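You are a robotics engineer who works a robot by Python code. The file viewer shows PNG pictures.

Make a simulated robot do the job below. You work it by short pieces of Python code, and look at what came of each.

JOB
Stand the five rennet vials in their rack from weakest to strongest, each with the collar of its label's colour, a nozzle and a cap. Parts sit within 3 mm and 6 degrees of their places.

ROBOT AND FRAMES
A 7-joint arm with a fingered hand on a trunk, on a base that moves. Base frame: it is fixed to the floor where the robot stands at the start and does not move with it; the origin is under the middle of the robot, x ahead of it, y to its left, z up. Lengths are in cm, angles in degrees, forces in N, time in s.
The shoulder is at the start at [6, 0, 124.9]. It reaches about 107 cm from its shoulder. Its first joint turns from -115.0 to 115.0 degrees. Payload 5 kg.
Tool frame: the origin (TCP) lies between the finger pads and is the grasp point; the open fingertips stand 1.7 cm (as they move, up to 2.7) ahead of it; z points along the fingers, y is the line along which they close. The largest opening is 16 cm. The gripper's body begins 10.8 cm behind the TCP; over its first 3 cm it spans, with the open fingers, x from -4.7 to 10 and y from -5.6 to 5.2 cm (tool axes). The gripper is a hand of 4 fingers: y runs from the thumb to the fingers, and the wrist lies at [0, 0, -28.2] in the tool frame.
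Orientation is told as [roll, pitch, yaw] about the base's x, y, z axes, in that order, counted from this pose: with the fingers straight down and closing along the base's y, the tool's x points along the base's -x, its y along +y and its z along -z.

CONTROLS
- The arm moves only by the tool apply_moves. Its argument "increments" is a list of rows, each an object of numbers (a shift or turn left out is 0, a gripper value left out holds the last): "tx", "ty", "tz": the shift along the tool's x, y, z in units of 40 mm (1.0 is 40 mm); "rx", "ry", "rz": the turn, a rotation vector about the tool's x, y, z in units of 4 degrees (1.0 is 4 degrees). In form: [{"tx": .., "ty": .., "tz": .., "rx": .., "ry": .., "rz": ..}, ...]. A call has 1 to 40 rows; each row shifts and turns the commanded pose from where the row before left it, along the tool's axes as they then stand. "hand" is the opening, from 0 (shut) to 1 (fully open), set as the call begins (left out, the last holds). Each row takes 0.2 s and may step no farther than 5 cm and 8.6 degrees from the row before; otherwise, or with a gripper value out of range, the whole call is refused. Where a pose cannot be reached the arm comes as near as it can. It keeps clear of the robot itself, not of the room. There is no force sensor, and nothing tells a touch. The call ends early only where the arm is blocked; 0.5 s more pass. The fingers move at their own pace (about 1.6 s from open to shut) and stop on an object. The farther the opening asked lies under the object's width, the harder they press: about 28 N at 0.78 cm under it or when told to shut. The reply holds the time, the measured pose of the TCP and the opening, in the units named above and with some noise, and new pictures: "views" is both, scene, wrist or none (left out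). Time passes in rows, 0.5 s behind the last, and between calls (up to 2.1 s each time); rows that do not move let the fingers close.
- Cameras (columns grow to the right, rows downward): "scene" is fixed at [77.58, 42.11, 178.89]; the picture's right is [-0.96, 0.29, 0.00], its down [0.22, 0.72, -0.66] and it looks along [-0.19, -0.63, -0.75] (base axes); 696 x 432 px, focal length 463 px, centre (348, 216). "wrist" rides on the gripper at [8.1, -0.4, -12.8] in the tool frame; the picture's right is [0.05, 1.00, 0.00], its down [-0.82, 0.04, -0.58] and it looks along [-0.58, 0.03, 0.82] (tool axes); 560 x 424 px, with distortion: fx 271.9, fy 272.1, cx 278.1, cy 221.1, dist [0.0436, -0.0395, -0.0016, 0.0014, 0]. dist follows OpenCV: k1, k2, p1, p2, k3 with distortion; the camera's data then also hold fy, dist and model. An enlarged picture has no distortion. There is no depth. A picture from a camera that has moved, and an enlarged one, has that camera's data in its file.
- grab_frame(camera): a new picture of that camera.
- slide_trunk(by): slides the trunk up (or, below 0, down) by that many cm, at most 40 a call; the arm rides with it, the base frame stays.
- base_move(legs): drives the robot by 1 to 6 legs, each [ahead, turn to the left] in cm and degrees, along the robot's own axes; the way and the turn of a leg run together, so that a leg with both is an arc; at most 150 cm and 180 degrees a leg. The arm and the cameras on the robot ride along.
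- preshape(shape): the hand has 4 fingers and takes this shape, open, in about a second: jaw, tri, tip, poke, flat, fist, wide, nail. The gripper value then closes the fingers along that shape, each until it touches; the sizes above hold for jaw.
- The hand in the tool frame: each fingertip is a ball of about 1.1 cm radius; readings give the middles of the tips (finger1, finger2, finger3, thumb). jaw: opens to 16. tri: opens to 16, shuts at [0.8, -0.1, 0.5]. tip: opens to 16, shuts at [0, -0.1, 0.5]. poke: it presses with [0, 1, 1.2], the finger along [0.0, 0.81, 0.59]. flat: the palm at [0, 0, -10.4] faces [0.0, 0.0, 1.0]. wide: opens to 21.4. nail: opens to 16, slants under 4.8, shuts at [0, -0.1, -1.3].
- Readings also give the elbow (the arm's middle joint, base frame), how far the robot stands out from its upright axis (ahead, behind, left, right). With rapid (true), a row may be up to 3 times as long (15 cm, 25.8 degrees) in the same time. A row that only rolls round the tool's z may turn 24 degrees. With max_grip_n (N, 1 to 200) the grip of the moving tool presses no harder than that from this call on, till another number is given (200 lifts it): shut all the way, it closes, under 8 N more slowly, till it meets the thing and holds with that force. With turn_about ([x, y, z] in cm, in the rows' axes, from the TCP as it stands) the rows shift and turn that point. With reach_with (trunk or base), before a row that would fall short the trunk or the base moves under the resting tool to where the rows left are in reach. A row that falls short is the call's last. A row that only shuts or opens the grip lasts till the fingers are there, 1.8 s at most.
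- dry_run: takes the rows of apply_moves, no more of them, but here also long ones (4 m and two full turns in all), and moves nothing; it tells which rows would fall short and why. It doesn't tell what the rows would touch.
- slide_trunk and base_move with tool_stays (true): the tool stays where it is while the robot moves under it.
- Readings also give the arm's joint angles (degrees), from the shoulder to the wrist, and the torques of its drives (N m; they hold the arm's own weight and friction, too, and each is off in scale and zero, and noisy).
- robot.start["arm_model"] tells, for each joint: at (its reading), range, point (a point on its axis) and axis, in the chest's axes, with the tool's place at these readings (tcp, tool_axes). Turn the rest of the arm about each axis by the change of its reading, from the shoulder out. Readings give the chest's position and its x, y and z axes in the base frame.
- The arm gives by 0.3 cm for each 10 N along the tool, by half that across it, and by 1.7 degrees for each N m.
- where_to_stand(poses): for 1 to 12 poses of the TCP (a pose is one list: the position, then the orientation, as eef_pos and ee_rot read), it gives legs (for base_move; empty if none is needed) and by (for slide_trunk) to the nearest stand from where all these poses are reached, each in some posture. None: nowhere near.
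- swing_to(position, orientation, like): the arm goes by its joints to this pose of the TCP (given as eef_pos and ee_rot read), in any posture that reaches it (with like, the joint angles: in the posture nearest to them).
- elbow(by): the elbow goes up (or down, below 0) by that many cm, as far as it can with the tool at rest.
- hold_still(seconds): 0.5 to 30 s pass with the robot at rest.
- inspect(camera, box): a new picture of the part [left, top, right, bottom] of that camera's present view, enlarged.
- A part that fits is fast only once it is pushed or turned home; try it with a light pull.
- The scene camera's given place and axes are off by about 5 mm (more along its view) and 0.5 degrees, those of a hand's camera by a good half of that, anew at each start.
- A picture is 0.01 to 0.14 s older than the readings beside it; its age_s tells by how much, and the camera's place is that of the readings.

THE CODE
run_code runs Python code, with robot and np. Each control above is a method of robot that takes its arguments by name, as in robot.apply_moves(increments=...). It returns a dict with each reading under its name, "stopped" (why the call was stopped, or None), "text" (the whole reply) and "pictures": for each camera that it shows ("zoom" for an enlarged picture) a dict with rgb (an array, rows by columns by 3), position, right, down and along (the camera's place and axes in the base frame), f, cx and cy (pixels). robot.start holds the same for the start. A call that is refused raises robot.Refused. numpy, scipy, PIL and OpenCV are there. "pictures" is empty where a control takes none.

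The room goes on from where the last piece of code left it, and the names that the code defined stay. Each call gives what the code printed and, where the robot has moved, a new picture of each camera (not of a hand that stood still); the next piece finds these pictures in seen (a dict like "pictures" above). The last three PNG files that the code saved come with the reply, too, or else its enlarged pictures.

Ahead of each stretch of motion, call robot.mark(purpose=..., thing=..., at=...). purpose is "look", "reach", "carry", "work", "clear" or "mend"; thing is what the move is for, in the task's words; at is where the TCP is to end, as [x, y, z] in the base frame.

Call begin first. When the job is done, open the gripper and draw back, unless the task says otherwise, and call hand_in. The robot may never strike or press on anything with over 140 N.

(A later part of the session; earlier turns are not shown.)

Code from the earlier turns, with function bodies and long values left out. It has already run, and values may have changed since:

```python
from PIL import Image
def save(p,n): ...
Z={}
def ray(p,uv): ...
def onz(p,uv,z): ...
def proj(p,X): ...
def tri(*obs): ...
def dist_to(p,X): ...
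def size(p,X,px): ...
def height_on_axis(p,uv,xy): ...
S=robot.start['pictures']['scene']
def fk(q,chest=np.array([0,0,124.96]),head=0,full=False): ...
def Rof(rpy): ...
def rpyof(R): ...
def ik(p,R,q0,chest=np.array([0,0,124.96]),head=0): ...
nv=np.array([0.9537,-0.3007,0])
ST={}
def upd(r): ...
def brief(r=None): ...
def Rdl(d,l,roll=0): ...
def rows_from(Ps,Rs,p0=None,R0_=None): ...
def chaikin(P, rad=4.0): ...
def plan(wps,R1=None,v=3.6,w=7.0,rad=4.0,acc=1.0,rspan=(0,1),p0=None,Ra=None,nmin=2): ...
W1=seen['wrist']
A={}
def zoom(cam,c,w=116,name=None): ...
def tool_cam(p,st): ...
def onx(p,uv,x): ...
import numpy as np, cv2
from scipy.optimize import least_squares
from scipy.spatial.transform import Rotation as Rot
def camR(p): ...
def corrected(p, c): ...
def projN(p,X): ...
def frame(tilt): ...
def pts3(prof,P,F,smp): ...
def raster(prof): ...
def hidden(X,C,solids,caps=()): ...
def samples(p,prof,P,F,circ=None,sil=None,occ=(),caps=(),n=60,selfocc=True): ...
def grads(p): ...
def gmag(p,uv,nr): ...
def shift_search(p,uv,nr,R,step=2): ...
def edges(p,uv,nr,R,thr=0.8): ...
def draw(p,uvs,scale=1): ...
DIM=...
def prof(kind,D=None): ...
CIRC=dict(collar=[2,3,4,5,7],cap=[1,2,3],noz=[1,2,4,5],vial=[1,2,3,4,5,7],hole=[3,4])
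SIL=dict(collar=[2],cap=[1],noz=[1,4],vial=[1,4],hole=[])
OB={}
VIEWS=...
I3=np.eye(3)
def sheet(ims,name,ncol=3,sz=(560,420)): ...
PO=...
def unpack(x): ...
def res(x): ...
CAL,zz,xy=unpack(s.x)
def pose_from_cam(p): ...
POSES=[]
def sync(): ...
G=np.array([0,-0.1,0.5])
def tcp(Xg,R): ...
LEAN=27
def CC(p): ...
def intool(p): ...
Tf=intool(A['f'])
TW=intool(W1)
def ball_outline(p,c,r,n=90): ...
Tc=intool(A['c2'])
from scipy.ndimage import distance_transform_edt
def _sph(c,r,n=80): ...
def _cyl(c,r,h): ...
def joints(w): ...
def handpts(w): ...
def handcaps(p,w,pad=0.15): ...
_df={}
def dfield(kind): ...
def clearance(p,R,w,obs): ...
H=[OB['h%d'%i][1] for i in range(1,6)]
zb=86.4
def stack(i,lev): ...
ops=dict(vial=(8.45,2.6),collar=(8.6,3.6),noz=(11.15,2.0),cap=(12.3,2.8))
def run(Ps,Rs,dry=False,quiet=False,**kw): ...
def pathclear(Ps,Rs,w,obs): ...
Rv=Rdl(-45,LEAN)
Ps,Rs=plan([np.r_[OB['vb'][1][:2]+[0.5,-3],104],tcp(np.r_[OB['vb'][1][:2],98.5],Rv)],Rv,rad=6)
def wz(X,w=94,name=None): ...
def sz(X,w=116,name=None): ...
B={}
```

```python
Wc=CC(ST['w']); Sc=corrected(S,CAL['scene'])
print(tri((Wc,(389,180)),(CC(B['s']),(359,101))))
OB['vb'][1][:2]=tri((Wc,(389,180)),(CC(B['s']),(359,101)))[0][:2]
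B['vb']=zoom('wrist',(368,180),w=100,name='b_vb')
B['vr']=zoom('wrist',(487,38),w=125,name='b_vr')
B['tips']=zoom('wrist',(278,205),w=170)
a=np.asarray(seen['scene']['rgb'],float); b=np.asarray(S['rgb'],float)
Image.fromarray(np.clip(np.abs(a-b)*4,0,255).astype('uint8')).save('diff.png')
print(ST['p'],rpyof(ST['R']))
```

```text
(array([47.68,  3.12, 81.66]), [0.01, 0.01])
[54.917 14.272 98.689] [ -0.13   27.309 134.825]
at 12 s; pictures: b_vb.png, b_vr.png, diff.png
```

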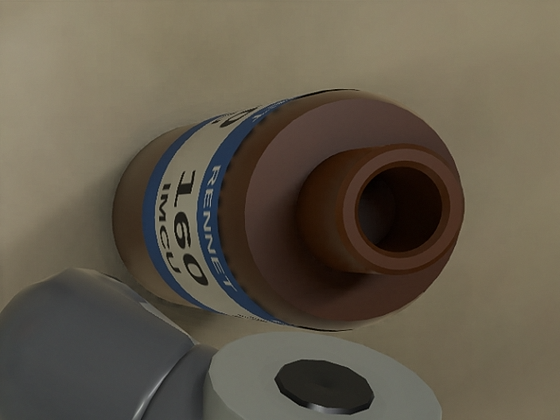

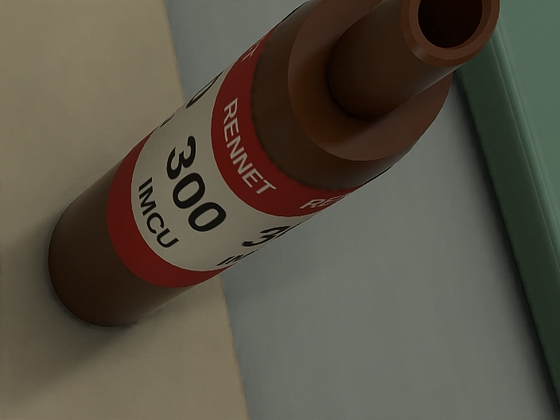

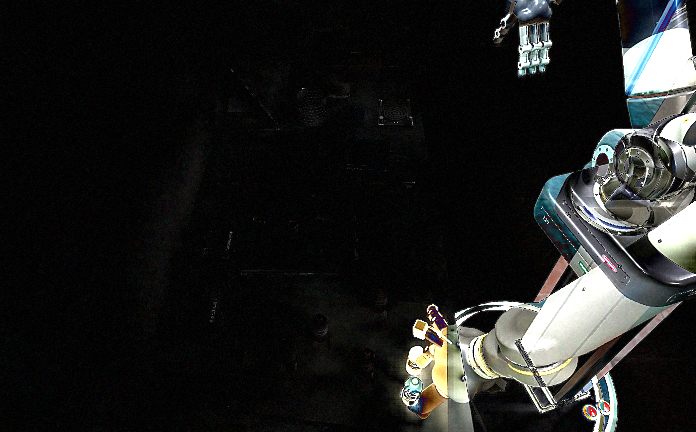

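```python
print(onz(Wc,(389,180),95.31),onz(CC(B['s']),(359,101),95.31))
OB['vb0']=['vial',np.array([54.856,14.187,86.11])]
OB['vb'][1][:2]=onz(Wc,(389,180),95.31)[:2]
VIEWS[4]=(Z['v2'],['vo','vb0'])
VIEWS+=[(B['vb'],['vb']),(B['vo'],['vo']),(B['vr'],['vr']),(B['s'],['vo','vb'])]
for p in (B['vb'],B['vo'],B['vr']): p['hw']=4.15
for k in A: A[k]['hw']=4.15
ZG=dict(green=86.5,beige=86.11,holder=87.72,rack=88.47)
grp=lambda k:{'c':'green','k':'green','n':'holder','v':'beige','h':'rack'}[k[0]]
def bundle(VIEWS,Rs=(6,4,2.5,2),dims=None,prior_extra=None,verbose=True):
    global CAL
    ks=sorted({k for _,kk in VIEWS for k in kk}); dn=list(DIM) if dims is None else dims; gn=list(ZG)
    def unp(x):
        C=dict(scene=x[:6],wrist=x[6:12]); g=dict(zip(gn,x[12:16])); D={**DIM,**dict(zip(dn,x[16:16+len(dn)]))}
        xy=x[16+len(dn):].reshape(-1,2); return C,g,D,{k:np.r_[xy[i],g[grp(k)]] for i,k in enumerate(ks)}
    x=np.r_[CAL['scene'],CAL['wrist'],[ZG[g] for g in gn],[DIM[d] for d in dn],np.array([OB[k][1][:2] for k in ks]).ravel()]; xd=x[16:16+len(dn)].copy()
    for Rr in Rs:
        C,g,D,P=unp(x); E=[]
        for p,kk in VIEWS:
            grads(p); pc=corrected(p,C[p['cam']]); cp=handcaps(p,p['hw']) if 'hw' in p else ()
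            for k in kk:
                kind=OB[k][0]; s,uv,nr=samples(pc,prof(kind,D),P[k],I3,CIRC[kind],SIL[kind],caps=cp,n=40)
                if len(s)<5: continue
                if Rr==Rs[0] and Rr>4: uv=uv+shift_search(pc,uv,nr,10,1)
                e,ok,w=edges(pc,uv,nr,Rr); E.append((p,k,s[ok],e[ok],nr[ok],w[ok]))
        def f(x):
            C,g,D,P=unp(x); PR={kd:prof(kd,D) for kd in CIRC}; out=[]; cc={}
            for p,k,s,e,nr,w in E:
                if id(p) not in cc: cc[id(p)]=corrected(p,C[p['cam']])
                out.append(((projN(cc[id(p)],pts3(PR[OB[k][0]],P[k],I3,s))-e)*nr).sum(1)*w)
            ex=[] if prior_extra is None else prior_extra(C)
            return np.r_[np.concatenate(out),C['scene']/[.5,.5,1,.4,.4,.4],C['wrist']/[.3,.3,.4,.25,.25,.25],(x[16:16+len(dn)]-xd)/0.2,ex]
        s=least_squares(f,x,loss='soft_l1',f_scale=0.6,max_nfev=12); x=s.x
        if verbose: print(Rr,len(s.fun),np.median(np.abs(s.fun)).round(3))
    C,g,D,P=unp(x); CAL=C; ZG.update(g); DIM.update(D)
    for k in ks: OB[k][1]=P[k]
    print(CAL,{k:round(float(v),3) for k,v in g.items()},{k:round(float(v),3) for k,v in D.items()})
def show(views,name,ncol=3):
    ims=[]
    for p,kk in views:
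        pc=CC(p); cp=handcaps(p,p['hw']) if 'hw' in p else ()
        ims.append(draw(p,[samples(pc,prof(OB[k][0]),OB[k][1],I3,CIRC[OB[k][0]],SIL[OB[k][0]],caps=cp,n=70)[1] for k in kk]))
    sheet(ims,name,ncol)
import time; t0=time.time()
bundle(VIEWS); print(time.time()-t0)
show(VIEWS[9:15],'o1'); show(VIEWS[15:21],'o2')
```

```text
[51.459  7.484 95.31 ] [51.842  8.589 95.31 ]
6 8615 0.651
4 8370 0.521
2.5 8247 0.458
2 8128 0.42
{'scene': array([ 0.998, -1.164, -1.35 ,  0.256,  0.457, -0.28 ]), 'wrist': array([-0.069,  0.788, -2.658,  0.3  ,  0.225,  0.188])} {'green': 89.411, 'beige': 89.335, 'holder': 90.519, 'rack': 91.082} {'cR': 1.406, 'cr': 0.858, 'cH': 1.215, 'kR': 0.916, 'kH': 3.095, 'fR': 1.15, 'fH': 0.75, 'nB': 0.587, 'nT': 0.216, 'nH': 2.485, 'vR': 1.621, 'vS': 6.381, 'vr': 1.44, 'vT': 6.94, 'vN': 0.795, 'vH': 8.513, 'vh': 0.58, 'hR': 1.739, 'hD': 2.173}
9.275341510772705
at 12 s; pictures: o1.png, o2.png
```

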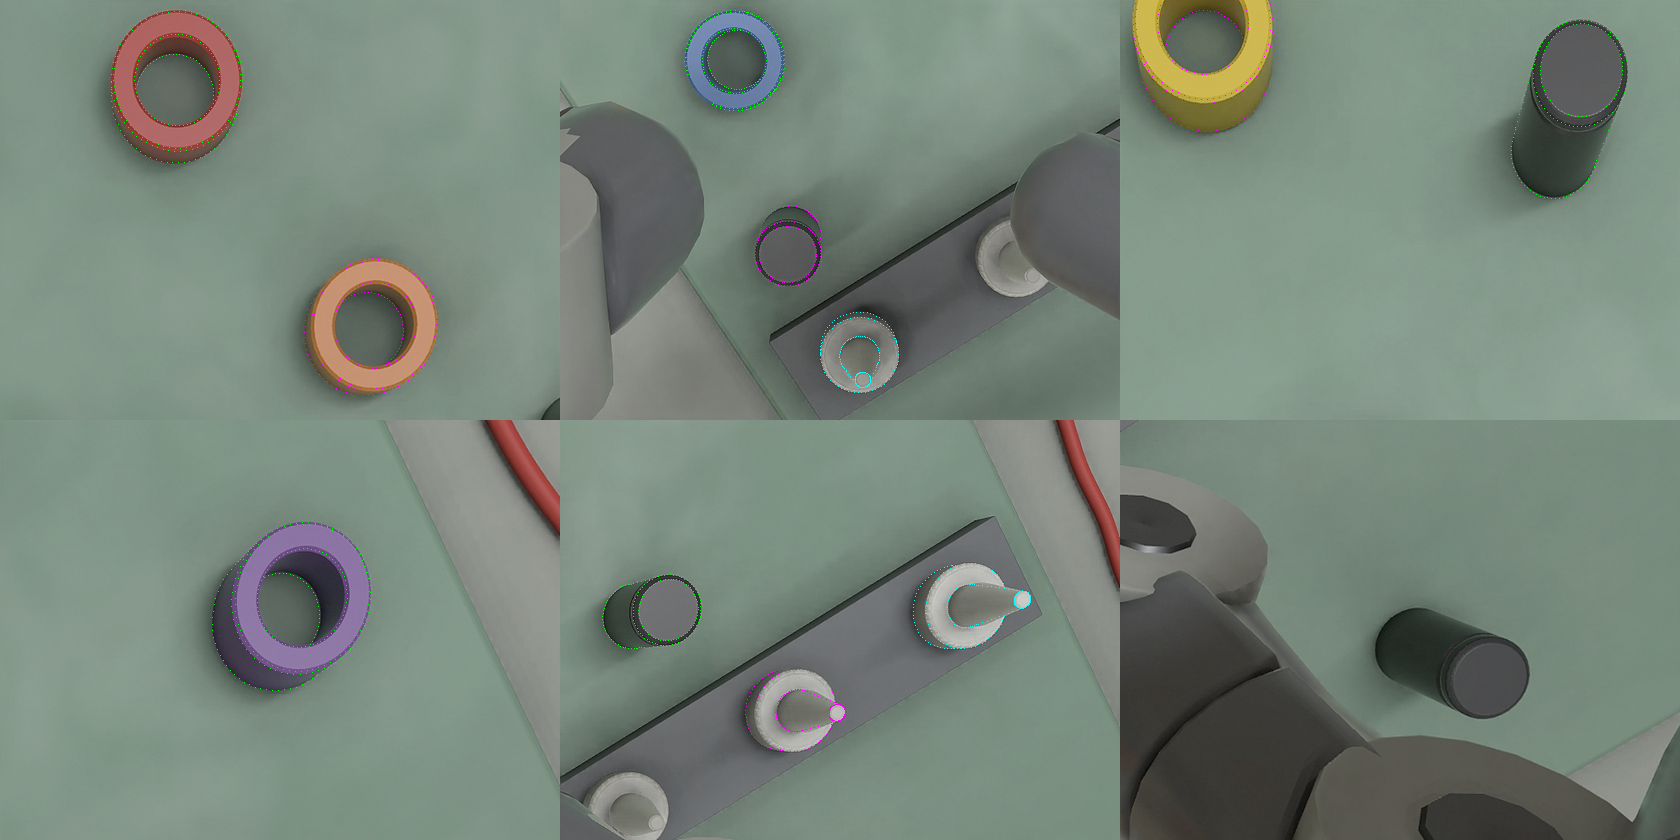

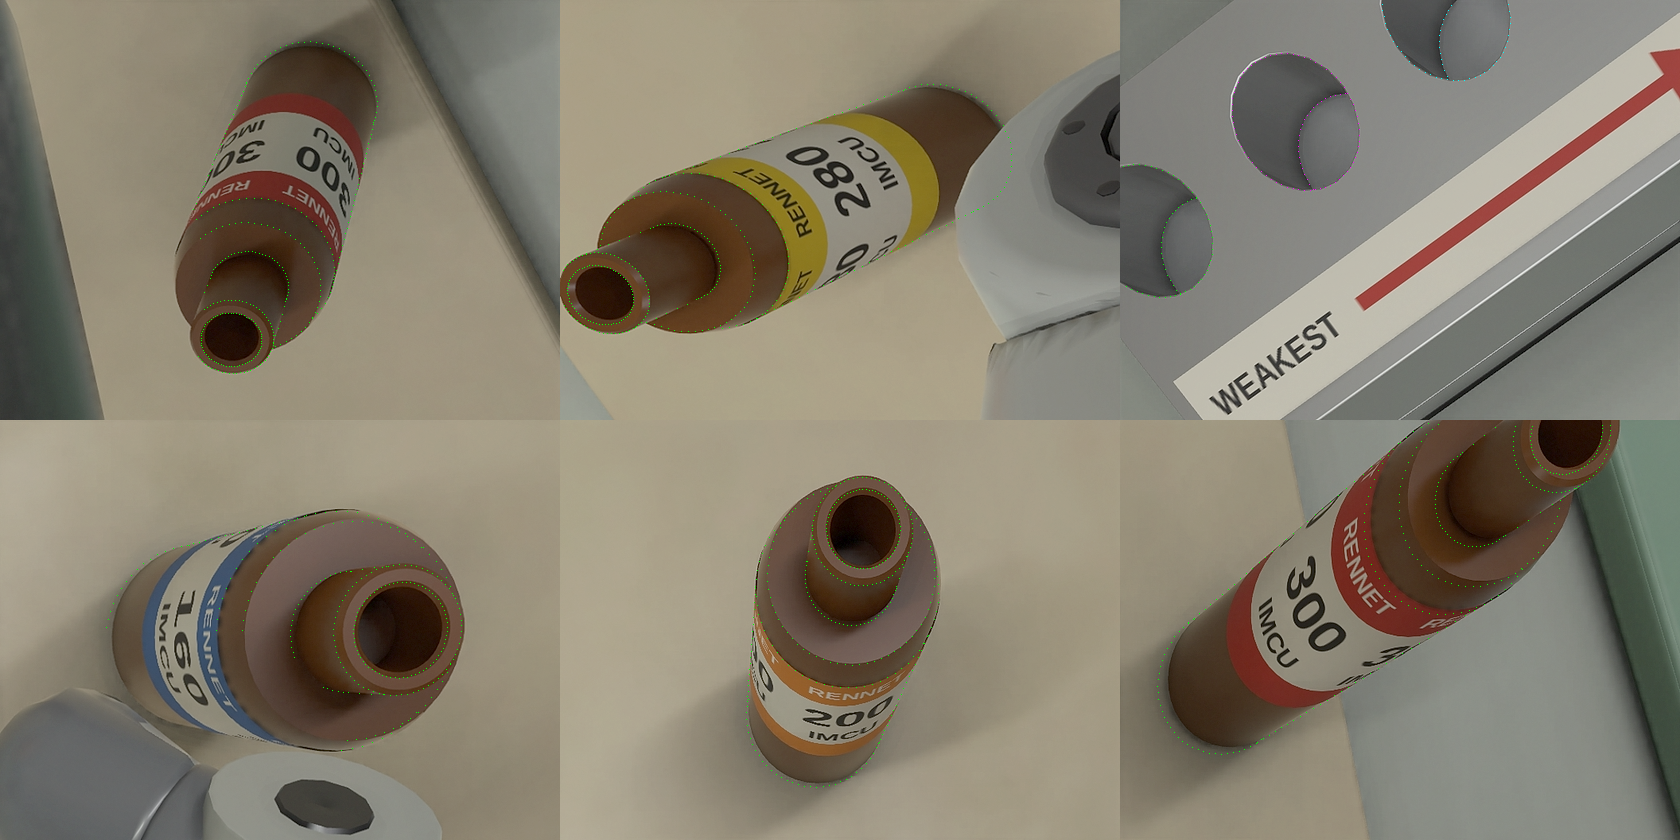

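```python
PO=[(p,('vb0' if k=='vb' else k),uv) for p,k,uv in PO]
PO+=[(B['vb'],'vb',(404,209)),(B['vo'],'vo',(302.5,108)),(B['vr'],'vr',(450,8)),(B['s'],'vb',(359,101)),(B['s'],'vo',(152,107))]
keys=list(OB)
x0=np.r_[np.zeros(12),88.15,89.85,91.25,95.5,88.5,np.array([OB[k][1][:2] for k in keys]).ravel()]
s=least_squares(res,x0); C_,zz,xy=unpack(s.x); print(C_,zz,np.sqrt((s.fun[:-12]**2).mean()))
print(np.sqrt(np.diag(np.linalg.inv(s.jac.T@s.jac)))[:19])
for (p,k,uv),e in zip(PO,s.fun[:-12].reshape(-1,2)):
    if k[0]=='v' or np.abs(e).max()>1.5: print(p['cam'],k,e,xy[k])
for p in (ST['w'],B['vb'],B['vo'],B['vr'],seen['wrist']): print(p['position'],p['along'],p['right'],p['f'],p['cx'],p['cy'])
```

```text
{'scene': array([ 0.066, -0.331,  0.934, -0.033,  0.717, -0.487]), 'wrist': array([-0.105, -0.132, -0.233,  0.327,  0.212,  0.371])} {'collar': np.float64(88.28175833772062), 'cap': np.float64(90.03163545899329), 'noz': np.float64(91.41644933420729), 'vial': np.float64(95.38270341200099), 'hole': np.float64(88.54885479883656)} 1.8989596090726457
[0.21  0.253 0.286 0.101 0.081 0.076 0.077 0.155 0.3   0.062 0.062 0.047 0.318 0.317 0.316 0.313 0.319 0.094 0.064]
scene k5 [ 1.179 -2.281] [ 68.056 -43.575]
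scene vy [-0.415 -1.065] [75.561 -0.759]
scene vp [-0. -0.] [67.943 -4.046]
scene vo [-0.815  5.062] [61.261  5.806]
scene vb0 [-0. -0.] [54.612 13.79 ]
scene vr [-0.82   5.191] [53.841 -6.837]
wrist cr [0.571 2.773] [ 66.724 -35.432]
wrist vr [ 0.525 -0.654] [53.841 -6.837]
wrist vy [-0.314  0.591] [75.561 -0.759]
wrist vb [-3.719  0.835] [51.155  7.49 ]
wrist vo [ 3.447 -0.854] [61.261  5.806]
wrist vr [1.485 0.043] [53.841 -6.837]
scene vb [  2.656 -16.141] [51.155  7.49 ]
scene vo [-0.678  3.698] [61.261  5.806]
[ 56.18  13.57 113.7 ] [-0.116  0.08  -0.99 ] [-0.675 -0.737  0.02 ] 271.9 278.1 221.1
[ 56.18  13.57 113.7 ] [-0.116  0.08  -0.99 ] [-0.675 -0.737  0.02 ] 1514.5 -216.1 436.9
[ 56.18  13.57 113.7 ] [-0.116  0.08  -0.99 ] [-0.675 -0.737  0.02 ] 1097.6 184.8 822.9
[ 56.18  13.57 113.7 ] [-0.116  0.08  -0.99 ] [-0.675 -0.737  0.02 ] 1076.3 -565.6 911.6
[ 56.18  13.57 113.7 ] [-0.116  0.08  -0.99 ] [-0.675 -0.737  0.02 ] 271.9 278.1 221.1
at 12 s; pictures: none, as the robot has not moved
```

```python
CAL=C_
old=B['s']
B['s']=zoom('scene',(410,360),w=116,name='b_s')
w_old=ST['w']; w_new=robot.grab_frame(camera='wrist')['pictures']['wrist']
Image.fromarray(np.hstack([np.asarray(w_old['rgb']),np.asarray(w_new['rgb'])]).astype('uint8')).save('o1.png')
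print(w_old['age_s'],w_new['age_s'],old['age_s'])
```

```text
0.034 0.034 0.089
at 12 s; pictures: b_s.png, o1.png
```

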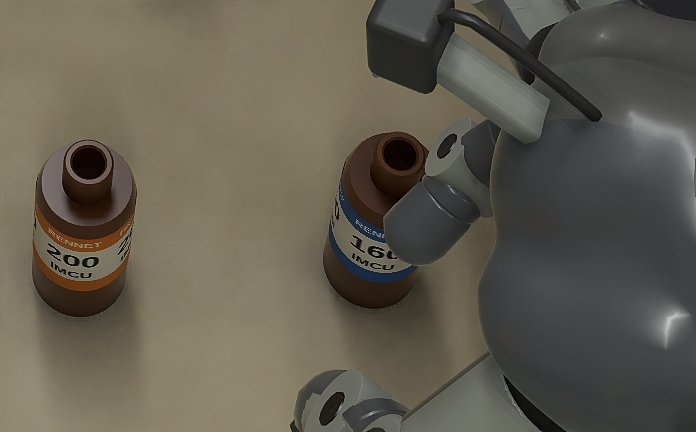

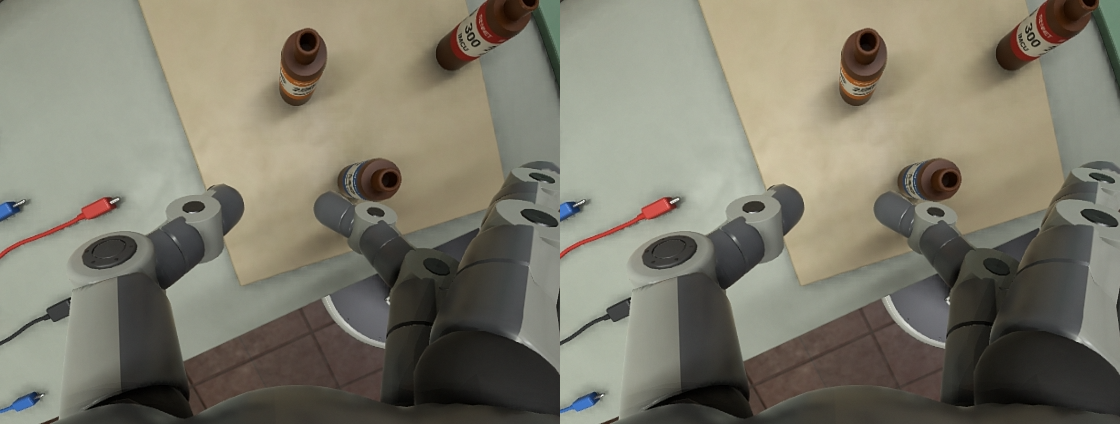

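```python
C0={'scene': np.array([ 0.36 , -0.006,  0.307,  0.017,  0.452, -0.36 ]), 'wrist': np.array([-0.211, -0.378, -0.322,  0.17 , -0.002,  0.112])}
CAL=C0
for p,k,uv in PO:
    if k in('vb','vo','vr'): print(p['cam'],k,onz(CC(p),uv,95.31),p['f'],p['cx'],p['cy'])
print(onz(CC(B['s']),(401,155),95.31),onz(CC(B['s']),(88,162),95.31),B['s']['f'],B['s']['cx'],B['s']['cy'])
for uv in [(389,180),(309,42)]: print(onz(CC(w_new),uv,95.31))
print(onz(CC(B['vb']),(167,213),86.11),onz(CC(B['s']),(370,266),86.11))
print(onz(CC(B['vo']),(250,303),86.11),onz(CC(B['s']),(79,276),86.11))
pc=CC(B['s']); tp,tR=pose_from_cam(w_new)
im=draw(B['s'],[ball_outline(pc,tp+tR@np.array([0,3.09,.6]),1.1),ball_outline(pc,tp+tR@np.array([0,-3.28,.4]),1.1),ball_outline(pc,CC(w_new)['position'],0.3)],2)
Image.fromarray(im).save('o1.png')
```

```text
scene vo [61.451  6.01  95.31 ] 2776.4 96.0 -756.0
scene vr [53.998 -6.732 95.31 ] 2776.4 186.0 -258.0
wrist vr [54.    -6.682 95.31 ] 1618.6 653.7 -463.4
wrist vb [51.407  7.4   95.31 ] 1514.5 -216.1 436.9
wrist vo [61.619  5.837 95.31 ] 1097.6 184.8 822.9
wrist vr [54.211 -6.849 95.31 ] 1076.3 -565.6 911.6
scene vb [51.842  8.589 95.31 ] 1850.9 77.2 -432.0
scene vo [61.44   5.996 95.31 ] 1850.9 77.2 -432.0
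[51.818  8.72  95.31 ] [61.462  6.042 95.31 ] 2776.4 -24.0 -648.0
[51.459  7.484 95.31 ]
[61.536  5.812 95.31 ]
[51.729  7.683 86.11 ] [51.636  8.497 86.11 ]
[61.68   5.922 86.11 ] [61.353  5.915 86.11 ]
at 12 s; pictures: o1.png
```

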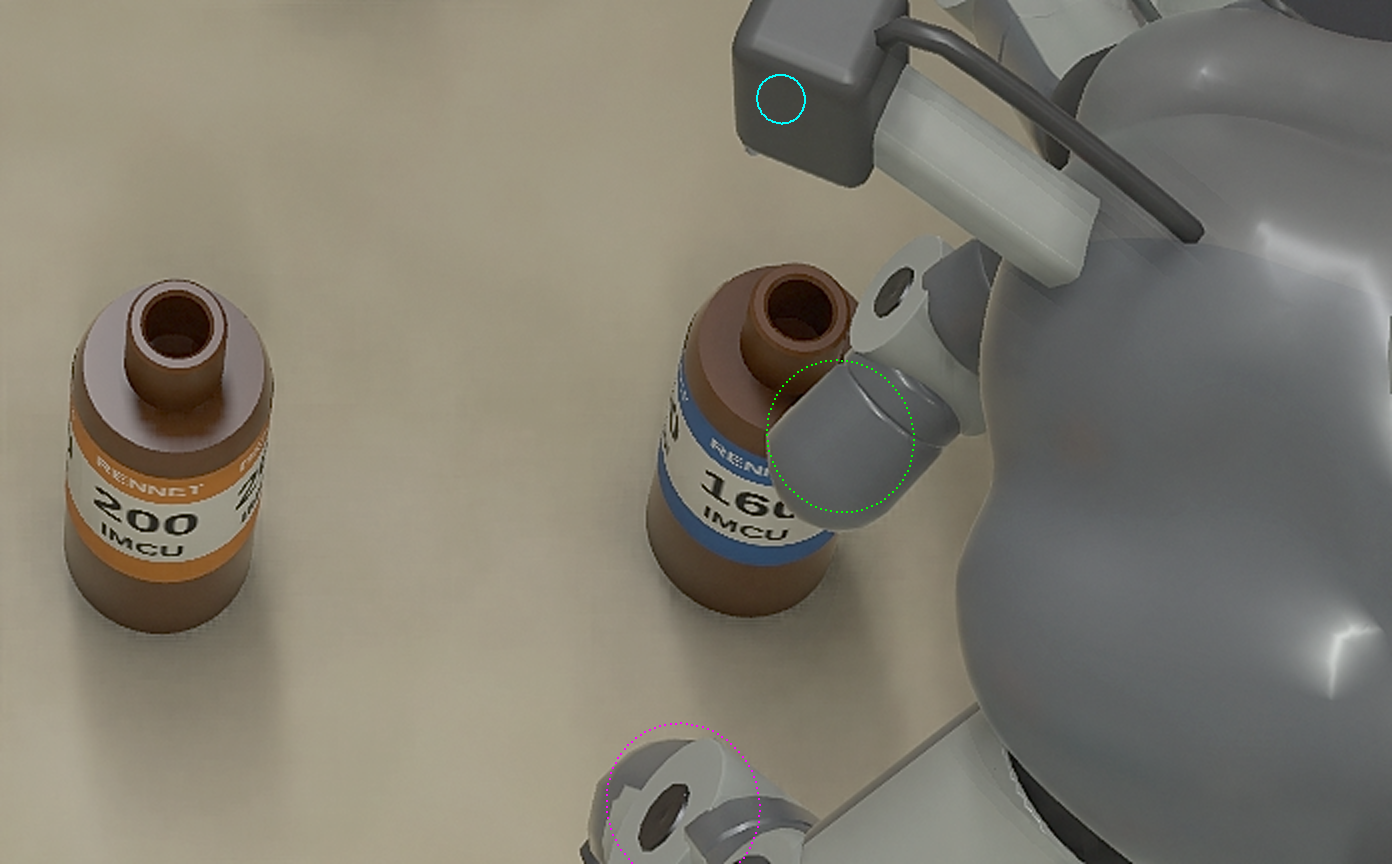

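```python
r=upd(robot.hold_still(seconds=1.0)); sync(); brief(); print(ST['p'],rpyof(ST['R']))
B['s']=zoom('scene',(410,350),w=130,name='b_s')
B['vb']=zoom('wrist',(400,170),w=160,name='b_vb')
```

```text
t 12.5 pos [54.99, 14.28, 98.75] rot [-0.1, 27.1, 134.9] w 4.15 stop None 
  tips [0.0, 3.09, 0.6] [0.0, -3.28, 0.4] q [-73.6, 36.3, -45.3, 127.0, -11.4, 24.0, 169.5] chest [5.06, -0.01, 124.83]
[54.922 14.265 98.7  ] [ -0.129  27.284 134.855]
at 13 s; pictures: scene, wrist, b_s.png, b_vb.png
```

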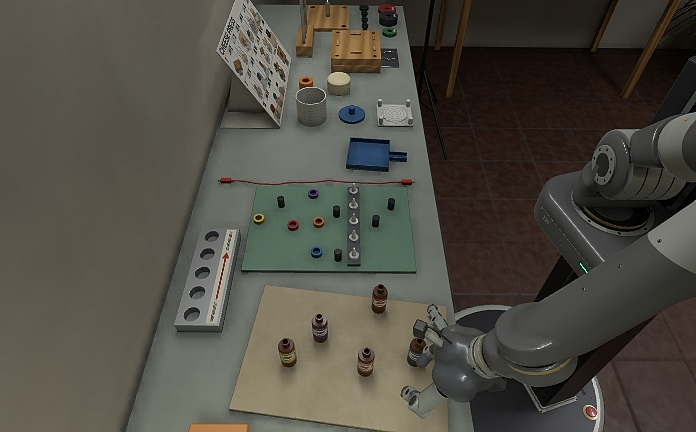

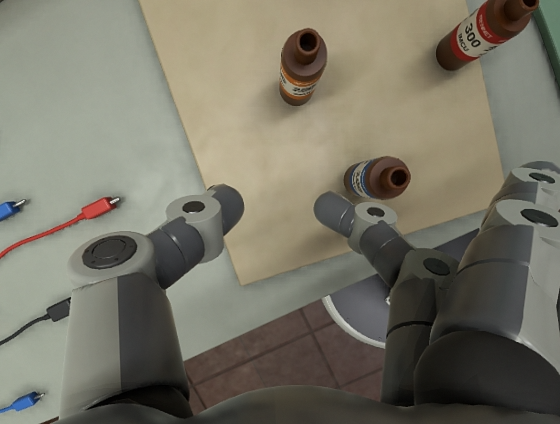

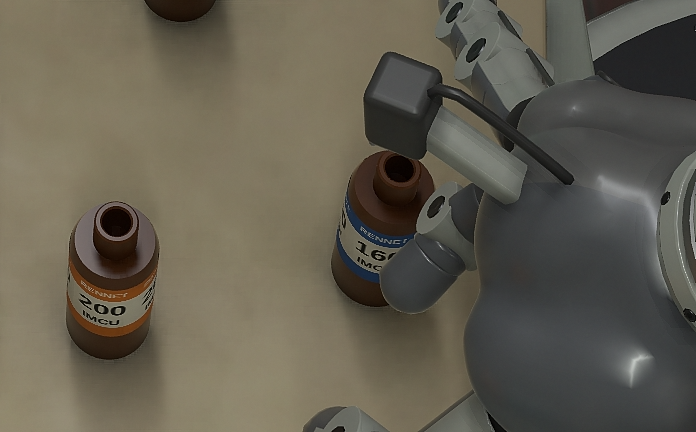

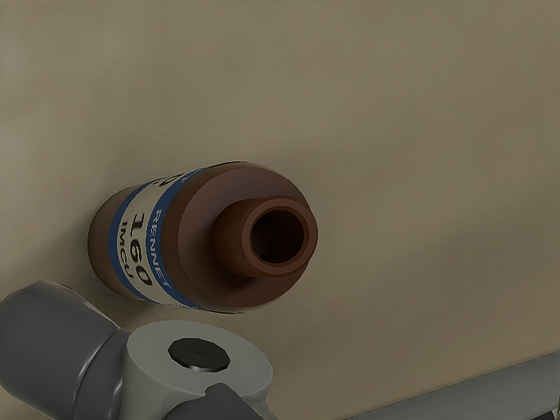

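```python
PO=[t for t in PO if t[1]!='vb' and t[0] is not old]
B['vb']=zoom('wrist',(378,178),w=94); B['vb']['hw']=4.15
B['vo']=zoom('wrist',(303,68),w=110); B['vo']['hw']=4.15
B['vr']=zoom('wrist',(487,38),w=125); B['vr']['hw']=4.15
CAL=C0
vbw=onz(CC(ST['w']),(399.3,177.5),95.31); print(vbw,onz(CC(B['s']),(399,168),95.31))
PO=PO[:51]+[(B['vb'],'vb',projN(CC(B['vb']),vbw)),(B['vo'],'vo',projN(CC(B['vo']),np.array([61.619,5.837,95.31]))),(B['vr'],'vr',(450,8)),(B['s'],'vb',(399,168))]
x0=np.r_[np.zeros(12),88.15,89.85,91.25,95.5,88.5,np.array([OB[k][1][:2] for k in keys]).ravel()]
s=least_squares(res,x0); C_,zz,xy=unpack(s.x); print(C_,zz,np.sqrt((s.fun[:-12]**2).mean()))
print(np.sqrt(np.diag(np.linalg.inv(s.jac.T@s.jac)))[:19])
for (p,k,uv),e in zip(PO,s.fun[:-12].reshape(-1,2)):
    if k[0]=='v' or np.abs(e).max()>1.5: print(p['cam'],k,e,xy[k])
CAL=C_
DIM.update(cH=1.3,kH=3.15,vH=8.8,vT=7.1,vS=6.6,vr=1.42,nH=2.55)
ZG.update(green=zz['collar']-1.3,beige=zz['vial']-8.8,holder=zz['noz']-3.3,rack=zz['hole'])
for k in keys: OB[k][1]=np.r_[xy[k],ZG[grp(k)]]
VIEWS=VIEWS[:18]+[(B['vb'],['vb']),(B['vo'],['vo']),(B['vr'],['vr']),(B['s'],['vo'])]
A['c6'].pop('hw',None)
def bundle(VIEWS,Rs=(6,4,2.5,2),dims=None,prior_extra=None,verbose=True,ew=0.2):
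    global CAL
    ks=sorted({k for _,kk in VIEWS for k in kk}); dn=list(DIM) if dims is None else dims; gn=list(ZG); m=12+len(gn)
    def unp(x):
        C=dict(scene=x[:6],wrist=x[6:12]); g=dict(zip(gn,x[12:m])); D={**DIM,**dict(zip(dn,x[m:m+len(dn)]))}
        xy=x[m+len(dn):].reshape(-1,2); return C,g,D,{k:np.r_[xy[i],g[grp(k)]] for i,k in enumerate(ks)}
    x=np.r_[CAL['scene'],CAL['wrist'],[ZG[g] for g in gn],[DIM[d] for d in dn],np.array([OB[k][1][:2] for k in ks]).ravel()]; xd=x[m:m+len(dn)].copy(); xg=x[12:m].copy()
    for Rr in Rs:
        C,g,D,P=unp(x); E=[]
        for p,kk in VIEWS:
            grads(p); pc=corrected(p,C[p['cam']]); cp=handcaps(p,p['hw']) if 'hw' in p else ()
            for k in kk:
                kind=OB[k][0]; s,uv,nr=samples(pc,prof(kind,D),P[k],I3,CIRC[kind],SIL[kind],caps=cp,n=40)
                if len(s)<5: continue
                e,ok,w=edges(pc,uv,nr,Rr); E.append((p,k,s[ok],e[ok],nr[ok],w[ok]))
        def f(x):
            C,g,D,P=unp(x); PR={kd:prof(kd,D) for kd in CIRC}; out=[]; cc={}
            for p,k,s,e,nr,w in E:
                if id(p) not in cc: cc[id(p)]=corrected(p,C[p['cam']])
                r=((projN(cc[id(p)],pts3(PR[OB[k][0]],P[k],I3,s))-e)*nr).sum(1)
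                out.append(r/(1+(r/0.7)**2)**0.25*w*ew)
            ex=[] if prior_extra is None else prior_extra(C)
            return np.r_[np.concatenate(out),C['scene']/[.5,.5,1,.4,.4,.4],C['wrist']/[.3,.3,.3,.25,.25,.25],(x[m:m+len(dn)]-xd)/0.3,(x[12:m]-xg)/3,ex]
        s=least_squares(f,x,max_nfev=10); x=s.x
        if verbose: print(Rr,len(s.fun),(np.median(np.abs(s.fun))/ew).round(3))
    C,g,D,P=unp(x); CAL=C; ZG.update(g); DIM.update(D)
    for k in ks: OB[k][1]=P[k]
    print(CAL,{k:round(float(v),3) for k,v in g.items()},{k:round(float(v),3) for k,v in D.items()})
    print('sd',np.sqrt(np.diag(np.linalg.inv(s.jac.T@s.jac)))[:m])
# the red vial stands half off the mat's edge or on it; keep its own height out of the fit if it misfits
bundle(VIEWS,Rs=(8,6,4,3,2.5,2))
show(VIEWS[15:21],'o2'); show(VIEWS[:6],'o1')
```

```text
[51.121  6.858 95.31 ] [50.98   7.079 95.31 ]
{'scene': array([ 0.197, -0.239,  0.762,  0.021,  0.603, -0.178]), 'wrist': array([-0.013, -0.312, -0.371,  0.215,  0.004,  0.39 ])} {'collar': np.float64(88.28396469309709), 'cap': np.float64(90.00437210152892), 'noz': np.float64(91.39016154309225), 'vial': np.float64(95.48320264265415), 'hole': np.float64(88.67773711731594)} 0.5713902180234102
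[0.211 0.25  0.285 0.098 0.081 0.075 0.077 0.154 0.3   0.062 0.063 0.047 0.318 0.317 0.316 0.313 0.319 0.094 0.064]
scene cr [0.149 1.688] [ 66.84  -35.546]
scene vy [-0.47  -0.844] [75.754 -0.767]
scene vp [0. 0.] [68.121 -4.028]
scene vo [0.403 0.205] [61.384  5.726]
scene vb0 [-0.  0.] [54.861 13.887]
scene vr [-0.394  1.624] [53.956 -6.882]
wrist cr [0.924 2.587] [ 66.84  -35.546]
wrist vr [ 0.044 -0.755] [53.956 -6.882]
wrist vy [-0.204  0.529] [75.754 -0.767]
wrist vb [-0.264  0.008] [50.949  6.796]
wrist vo [ 0.006 -0.163] [61.384  5.726]
wrist vr [0.524 0.453] [53.956 -6.882]
scene vb [ 0.29  -0.866] [50.949  6.796]
8 8511 0.437
6 8468 0.373
4 8454 0.34
3 8394 0.326
2.5 8368 0.317
2 8293 0.308
{'scene': array([ 0.26 ,  0.012,  0.915,  0.123,  0.568, -0.154]), 'wrist': array([-0.049, -0.323, -0.274,  0.241,  0.002,  0.316])} {'green': 86.942, 'beige': 87.147, 'holder': 88.061, 'rack': 88.666} {'cR': 1.398, 'cr': 0.878, 'cH': 1.247, 'kR': 0.912, 'kH': 3.096, 'fR': 1.147, 'fH': 0.744, 'nB': 0.582, 'nT': 0.215, 'nH': 2.484, 'vR': 1.621, 'vS': 6.165, 'vr': 1.449, 'vT': 6.781, 'vN': 0.798, 'vH': 8.286, 'vh': 0.585, 'hR': 1.735, 'hD': 2.162}
sd [0.153 0.196 0.23  0.07  0.053 0.049 0.056 0.129 0.243 0.048 0.043 0.033 0.258 0.258 0.259 0.258]
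at 13 s; pictures: o2.png, o1.png
```

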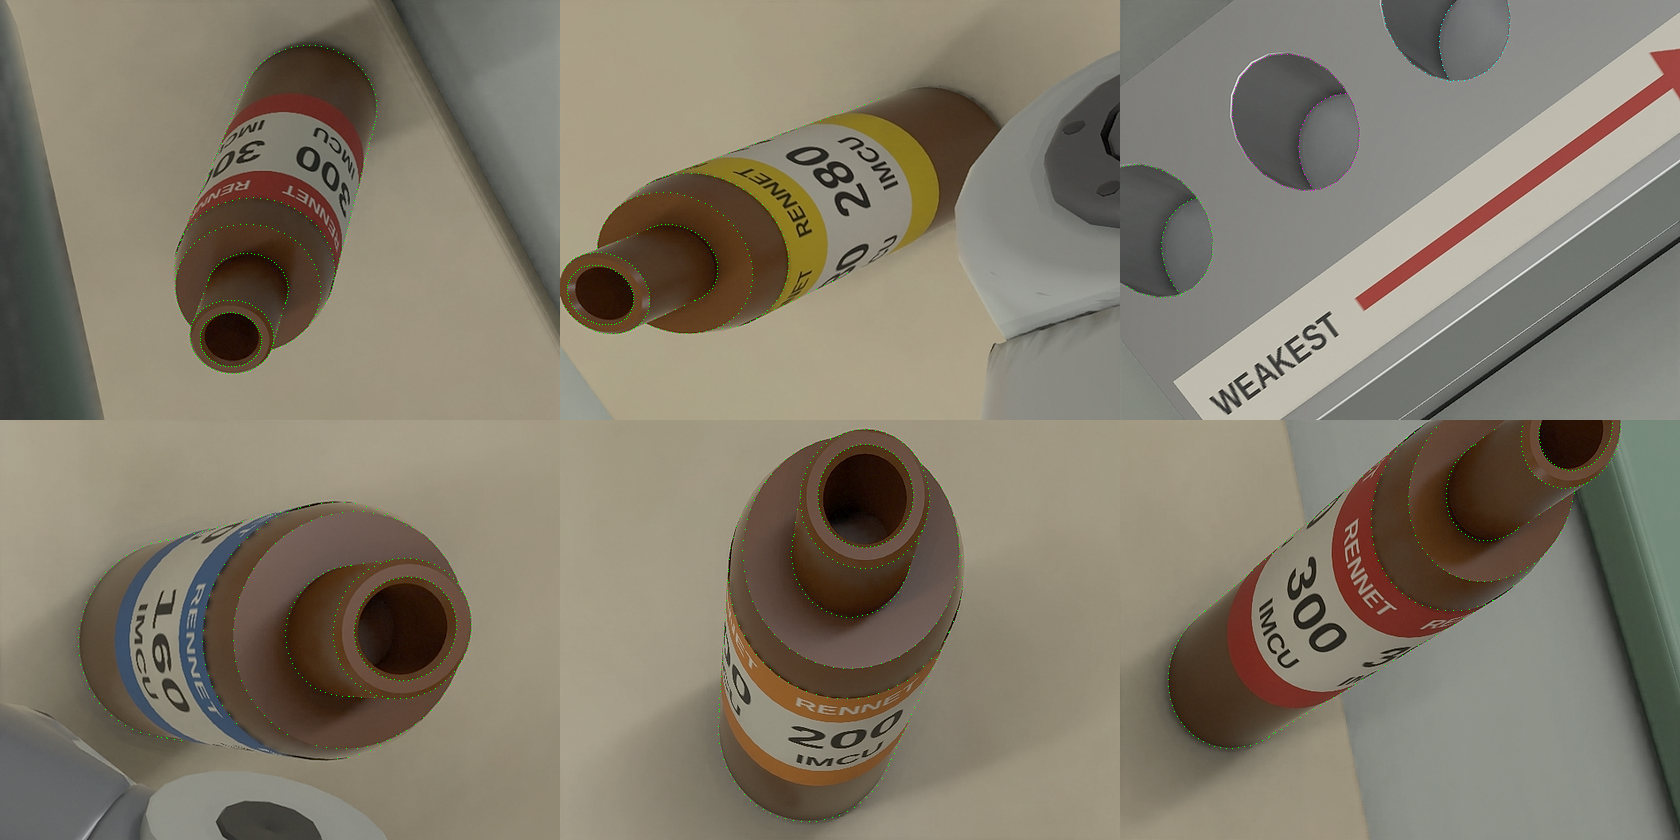

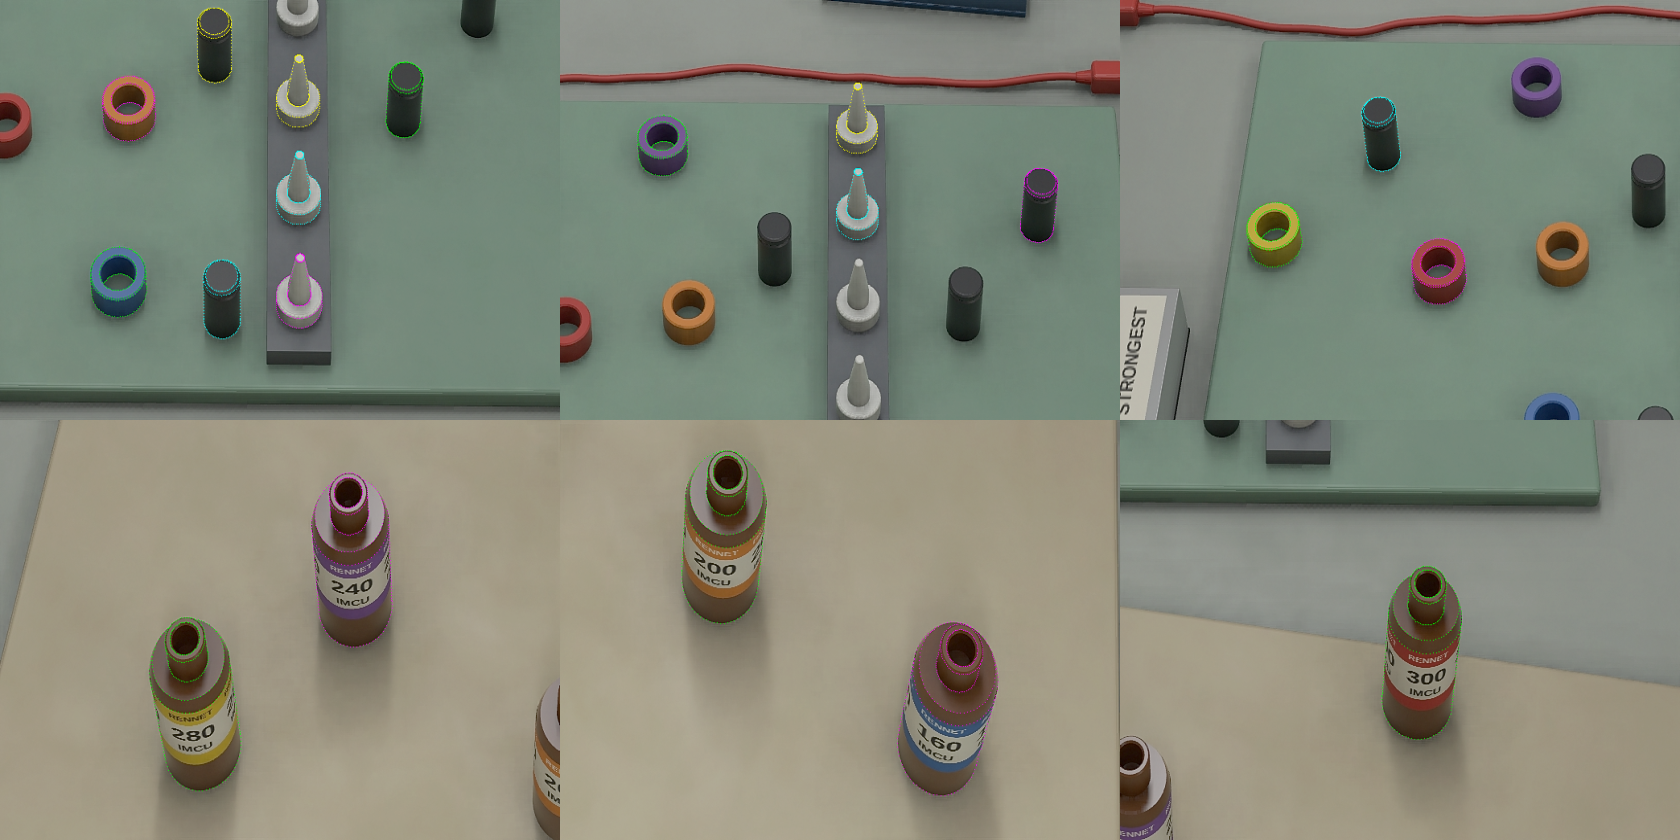

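```python
# the vial has a small chamfer at its foot: the mats lie at one height
CH=0.2; ZG['beige']-=CH
for k in('vS','vT','vH'): DIM[k]+=CH
for k in OB:
    if k[0]=='v': OB[k][1][2]=ZG['beige']
_prof0=prof
def prof(kind,D=None):
    a=_prof0(kind,D)
    if kind=='vial': a=np.vstack([a[:1],[[a[1,0]-CH,0],[a[1,0],CH]],a[2:]])
    return a
CIRC['vial']=[2,3,4,5,6,8]; SIL['vial']=[2,5]; _df.clear()
def fit(kind,P0,views,free='xy',tilt0=(0,0),search=30,Rs=(6,4,3,2,2),occ=(),circ=None,sil=None,prior=None,name=None,hw=None,quiet=False):
    """free: letters of x,y,z,a,b (a,b tilts about base x,y at the part's foot)"""
    pr=prof(kind); x=np.r_[P0,tilt0].astype(float); x00=x.copy(); idx=['xyzab'.index(c) for c in free]
    circ=CIRC[kind] if circ is None else circ; sil=SIL[kind] if sil is None else sil
    hw=ST['r']['width'] if hw is None else hw
    PC=[]
    for p in views:
        grads(p); wv=p if p['cam']=='wrist' else ST['w']
        PC.append((CC(p),handcaps(wv,p.get('hw',hw))))
    sig=np.array(prior if prior is not None else [3,3,1,10,10])
    for it,Rr in enumerate(Rs):
        E=[]
        for pc,cp in PC:
            s,uv,nr=samples(pc,pr,x[:3],frame(x[3:]),circ,sil,occ=occ,caps=cp,n=72)
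            if len(s)<6: continue
            if it==0 and search:
                uv=uv+shift_search(pc,uv,nr,search,2); uv=uv+shift_search(pc,uv,nr,2,1)
            e,ok,w=edges(pc,uv,nr,Rr); E.append((pc,s[ok],e[ok],nr[ok],w[ok]))
        def f(y,raw=False):
            xx=x.copy(); xx[idx]=y; F=frame(xx[3:]); out=[]
            for pc,s,e,nr,w in E:
                r=((projN(pc,pts3(pr,xx[:3],F,s))-e)*nr).sum(1); out.append(r if raw else r/(1+(r/0.8)**2)**0.25*w*0.25)
            return out if raw else np.r_[np.concatenate(out),((xx-x00)/sig)[idx]]
        so=least_squares(f,x[idx],max_nfev=25); x[idx]=so.x
    rr=f(x[idx],True); sd=np.sqrt(np.diag(np.linalg.inv(so.jac.T@so.jac)))
    ST['fit']=dict(med=[float(np.median(np.abs(r))) for r in rr],inl=[float((np.abs(r)<1).mean()) for r in rr],n=[len(r) for r in rr])
    if not quiet: print(kind,'P',x[:3],'tilt',x[3:],'d',(x-x00)[:3],'sd',sd,'med',np.round(ST['fit']['med'],2),'n',ST['fit']['n'])
    ST['ims']=[draw(pc,[samples(pc,pr,x[:3],frame(x[3:]),circ,sil,occ=occ,caps=cp,n=72)[1]]) for pc,cp in PC]
    if name: sheet(list(ST['ims']),name,len(PC))
    return x[:3].copy(),x[3:].copy()
OB.pop('vb0',None); VIEWS[4]=(Z['v2'],['vo'])
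HG=DIM['vT']+1.05
Rv=Rdl(-42,LEAN); Xg=OB['vb'][1]+[0,0,HG]; print(Xg)
Ps,Rs=plan([tcp(Xg+[0,0,2.3],Rv)],Rv,v=2.5,acc=0.8)
print(pathclear(Ps,Rs,4.1,OB))
robot.mark(purpose='reach',thing='blue rennet vial (160), at its new place',at=tcp(Xg,Rv).tolist())
r=run(Ps,Rs,hand=2.9/16)
v=wz(OB['vb'][1]+[0,0,7.5]); P,_=fit('vial',OB['vb'][1],[v],'xyz',name='o1')
```

```text
[50.985  6.835 94.978]
(1.0, 'vb', 3)
n 7 err [-0.324 -0.043  0.102] [ 0.169  0.253 -0.044] w 2.89 q [-76.0, 34.1, -52.7, 140.7, 5.3, 9.7, 152.7]
vial P [51.039  6.884 87.013] tilt [0. 0.] d [0.055 0.05  0.066] sd [0.006 0.005 0.057] med [0.23] n [297]
at 14 s; pictures: scene, wrist, o1.png
```

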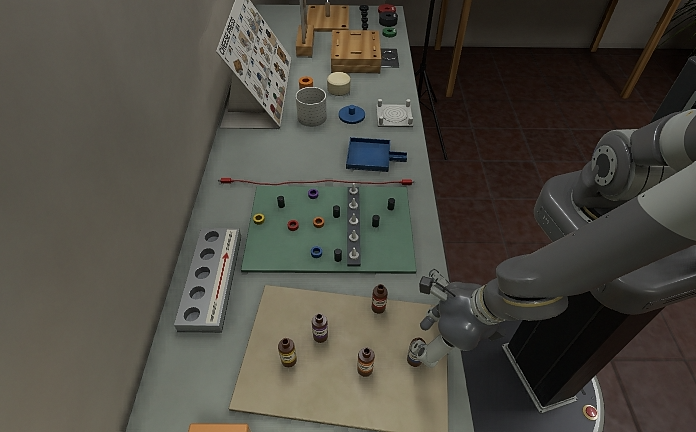

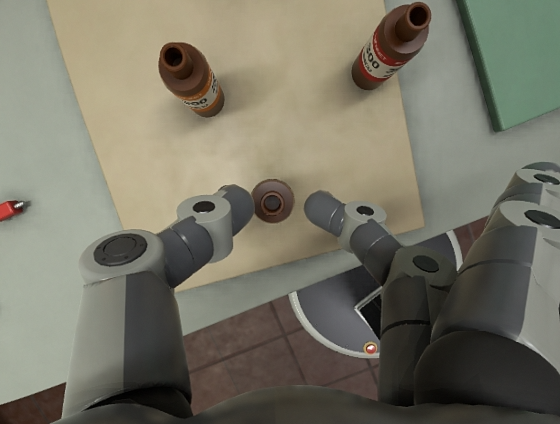

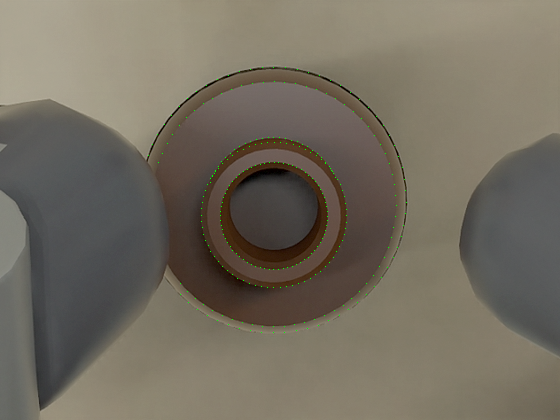

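```python
meas=[pose_from_cam(dict(c)) for c,_,_ in POSES]
for m,(c,e,rr) in zip(meas,POSES): print(m[0],rpyof(m[1]),'reading-cam',np.array(e)-m[0],np.array(rr)-rpyof(m[1]))
def comp(c,m,g):  # command after rows planned from m to g
    return c[0]+c[1]@m[1].T@(g[0]-m[0]), c[1]@m[1].T@g[1]
c1=(np.array([60,-26,108.]),Rdl(-52,24))
g2=(tcp(np.r_[54.856,14.187,98.5],Rdl(-45,27)),Rdl(-45,27))
c2=comp(c1,meas[0],g2); c3=comp(c2,meas[2],ST['goal'])
for c,m in((c1,meas[0]),(c2,meas[1]),(c3,meas[3])): print('meas-cmd',m[0]-c[0],np.degrees(Rot.from_matrix(m[1]@c[1].T).as_rotvec()))
```

```text
[ 59.909 -26.007 108.019] [  0.369  23.964 128.155] reading-cam [ 0.201  0.007 -0.019] [-0.069  0.036 -0.055]
[54.917 14.272 98.689] [ -0.13   27.309 134.825] reading-cam [0.073 0.008 0.061] [ 0.03  -0.209  0.075]
[54.922 14.265 98.7  ] [ -0.129  27.284 134.855] reading-cam [0.068 0.015 0.05 ] [ 0.029 -0.184  0.045]
[50.425  6.869 97.826] [  0.048  26.699 137.978] reading-cam [ 0.095  0.011 -0.006] [-0.148  0.001 -0.178]
meas-cmd [-0.091 -0.007  0.019] [-0.18   0.288  0.004]
meas-cmd [ 0.153 -0.041 -0.337] [-0.317 -0.012 -0.112]
meas-cmd [-0.177 -0.089 -0.185] [-0.131  0.259 -0.125]
at 14 s; pictures: none, as the robot has not moved
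```

```python
def gp(): return ST['p']+ST['R']@G
def hframe():
    y=ST['R'][:,1].copy(); y[2]=0; y/=np.linalg.norm(y); return np.array([np.cross([0,0,1],y),y,[0,0,1]])  # forward, closing, up
def goto(Xg,R=None,via=(),v=1.2,acc=0.6,rad=1.0,**kw):
    R=ST['R'] if R is None else R
    Ps,Rs=plan([tcp(x,R) for x in via]+[tcp(Xg,R)],R,v=v,acc=acc,rad=rad,nmin=1)
    return run(Ps,Rs,**kw)
P,_=fit('vial',np.r_[P[:2],ZG['beige']],[v],'xy',search=0)
VIEWS.append((v,['vb'])); v['hw']=2.89
Xg=P+[0,0,HG]
r=goto(Xg,Rv,via=[Xg+[0,0,1.2]])
v=wz(P+[0,0,7.5]); P,_=fit('vial',P,[v],'xy',name='o1'); print('off',hframe()@(P+[0,0,HG]-gp())); brief()
```

```text
vial P [51.035  6.888 86.947] tilt [0. 0.] d [-0.004  0.003  0.   ] sd [0.004 0.004] med [0.28] n [295]
n 4 err [ 0.167  0.021 -0.153] [ 0.001 -0.307  0.321] w 2.89 q [-71.8, 37.8, -47.6, 139.8, 8.3, 5.4, 153.8]
vial P [51.054  6.829 86.947] tilt [0. 0.] d [ 0.019 -0.059  0.   ] sd [0.004 0.004] med [0.37] n [307]
off [-0.059  0.161  0.152]
t 15.3 pos [50.89, 7.07, 95.37] rot [-0.3, 27.1, 138.1] w 2.89 stop None 
  tips [-0.04, 2.53, 0.61] [0.04, -2.65, 0.35] q [-71.8, 37.8, -47.6, 139.8, 8.3, 5.4, 153.8] chest [5.08, 0.01, 124.87]
at 15 s; pictures: scene, wrist, o1.png
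```

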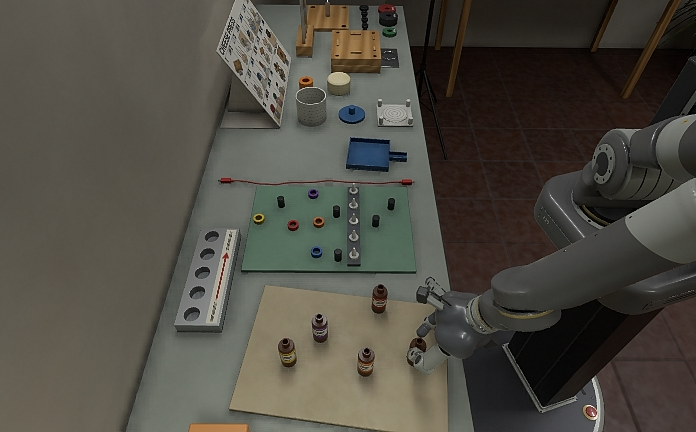

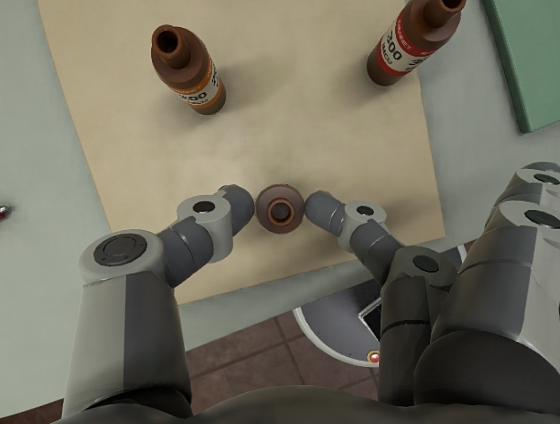

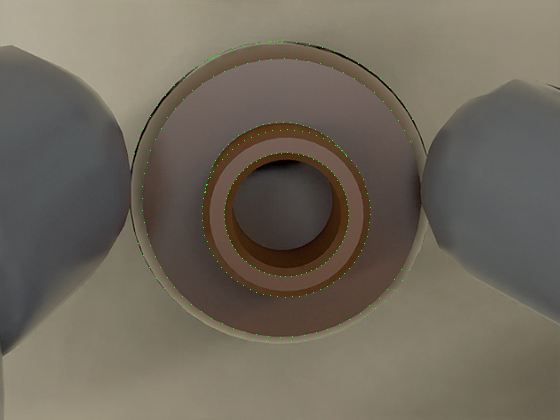

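```python
G=np.array([0,-0.08,0.5])
r=goto(P+[0,0,HG])
v=wz(P+[0,0,7.5]); P,_=fit('vial',P,[v],'xy',name='o1'); print('off',hframe()@(P+[0,0,HG]-gp())); brief()
```

```text
n 1 err [-0.038  0.071  0.25 ] [ 0.092  0.025 -0.053] w 2.89 q [-72.2, 37.3, -48.0, 140.1, 8.2, 5.5, 153.6]
vial P [51.02   6.879 86.947] tilt [0. 0.] d [-0.035  0.05   0.   ] sd [0.005 0.005] med [0.63] n [293]
off [ 0.017  0.014 -0.25 ]
t 15.8 pos [50.93, 6.8, 95.6] rot [-0.4, 27.2, 138.2] w 2.89 stop None 
  tips [-0.04, 2.53, 0.61] [0.04, -2.65, 0.35] q [-72.2, 37.3, -48.0, 140.1, 8.2, 5.5, 153.6] chest [5.04, -0.02, 124.87]
at 16 s; pictures: scene, wrist, o1.png
```

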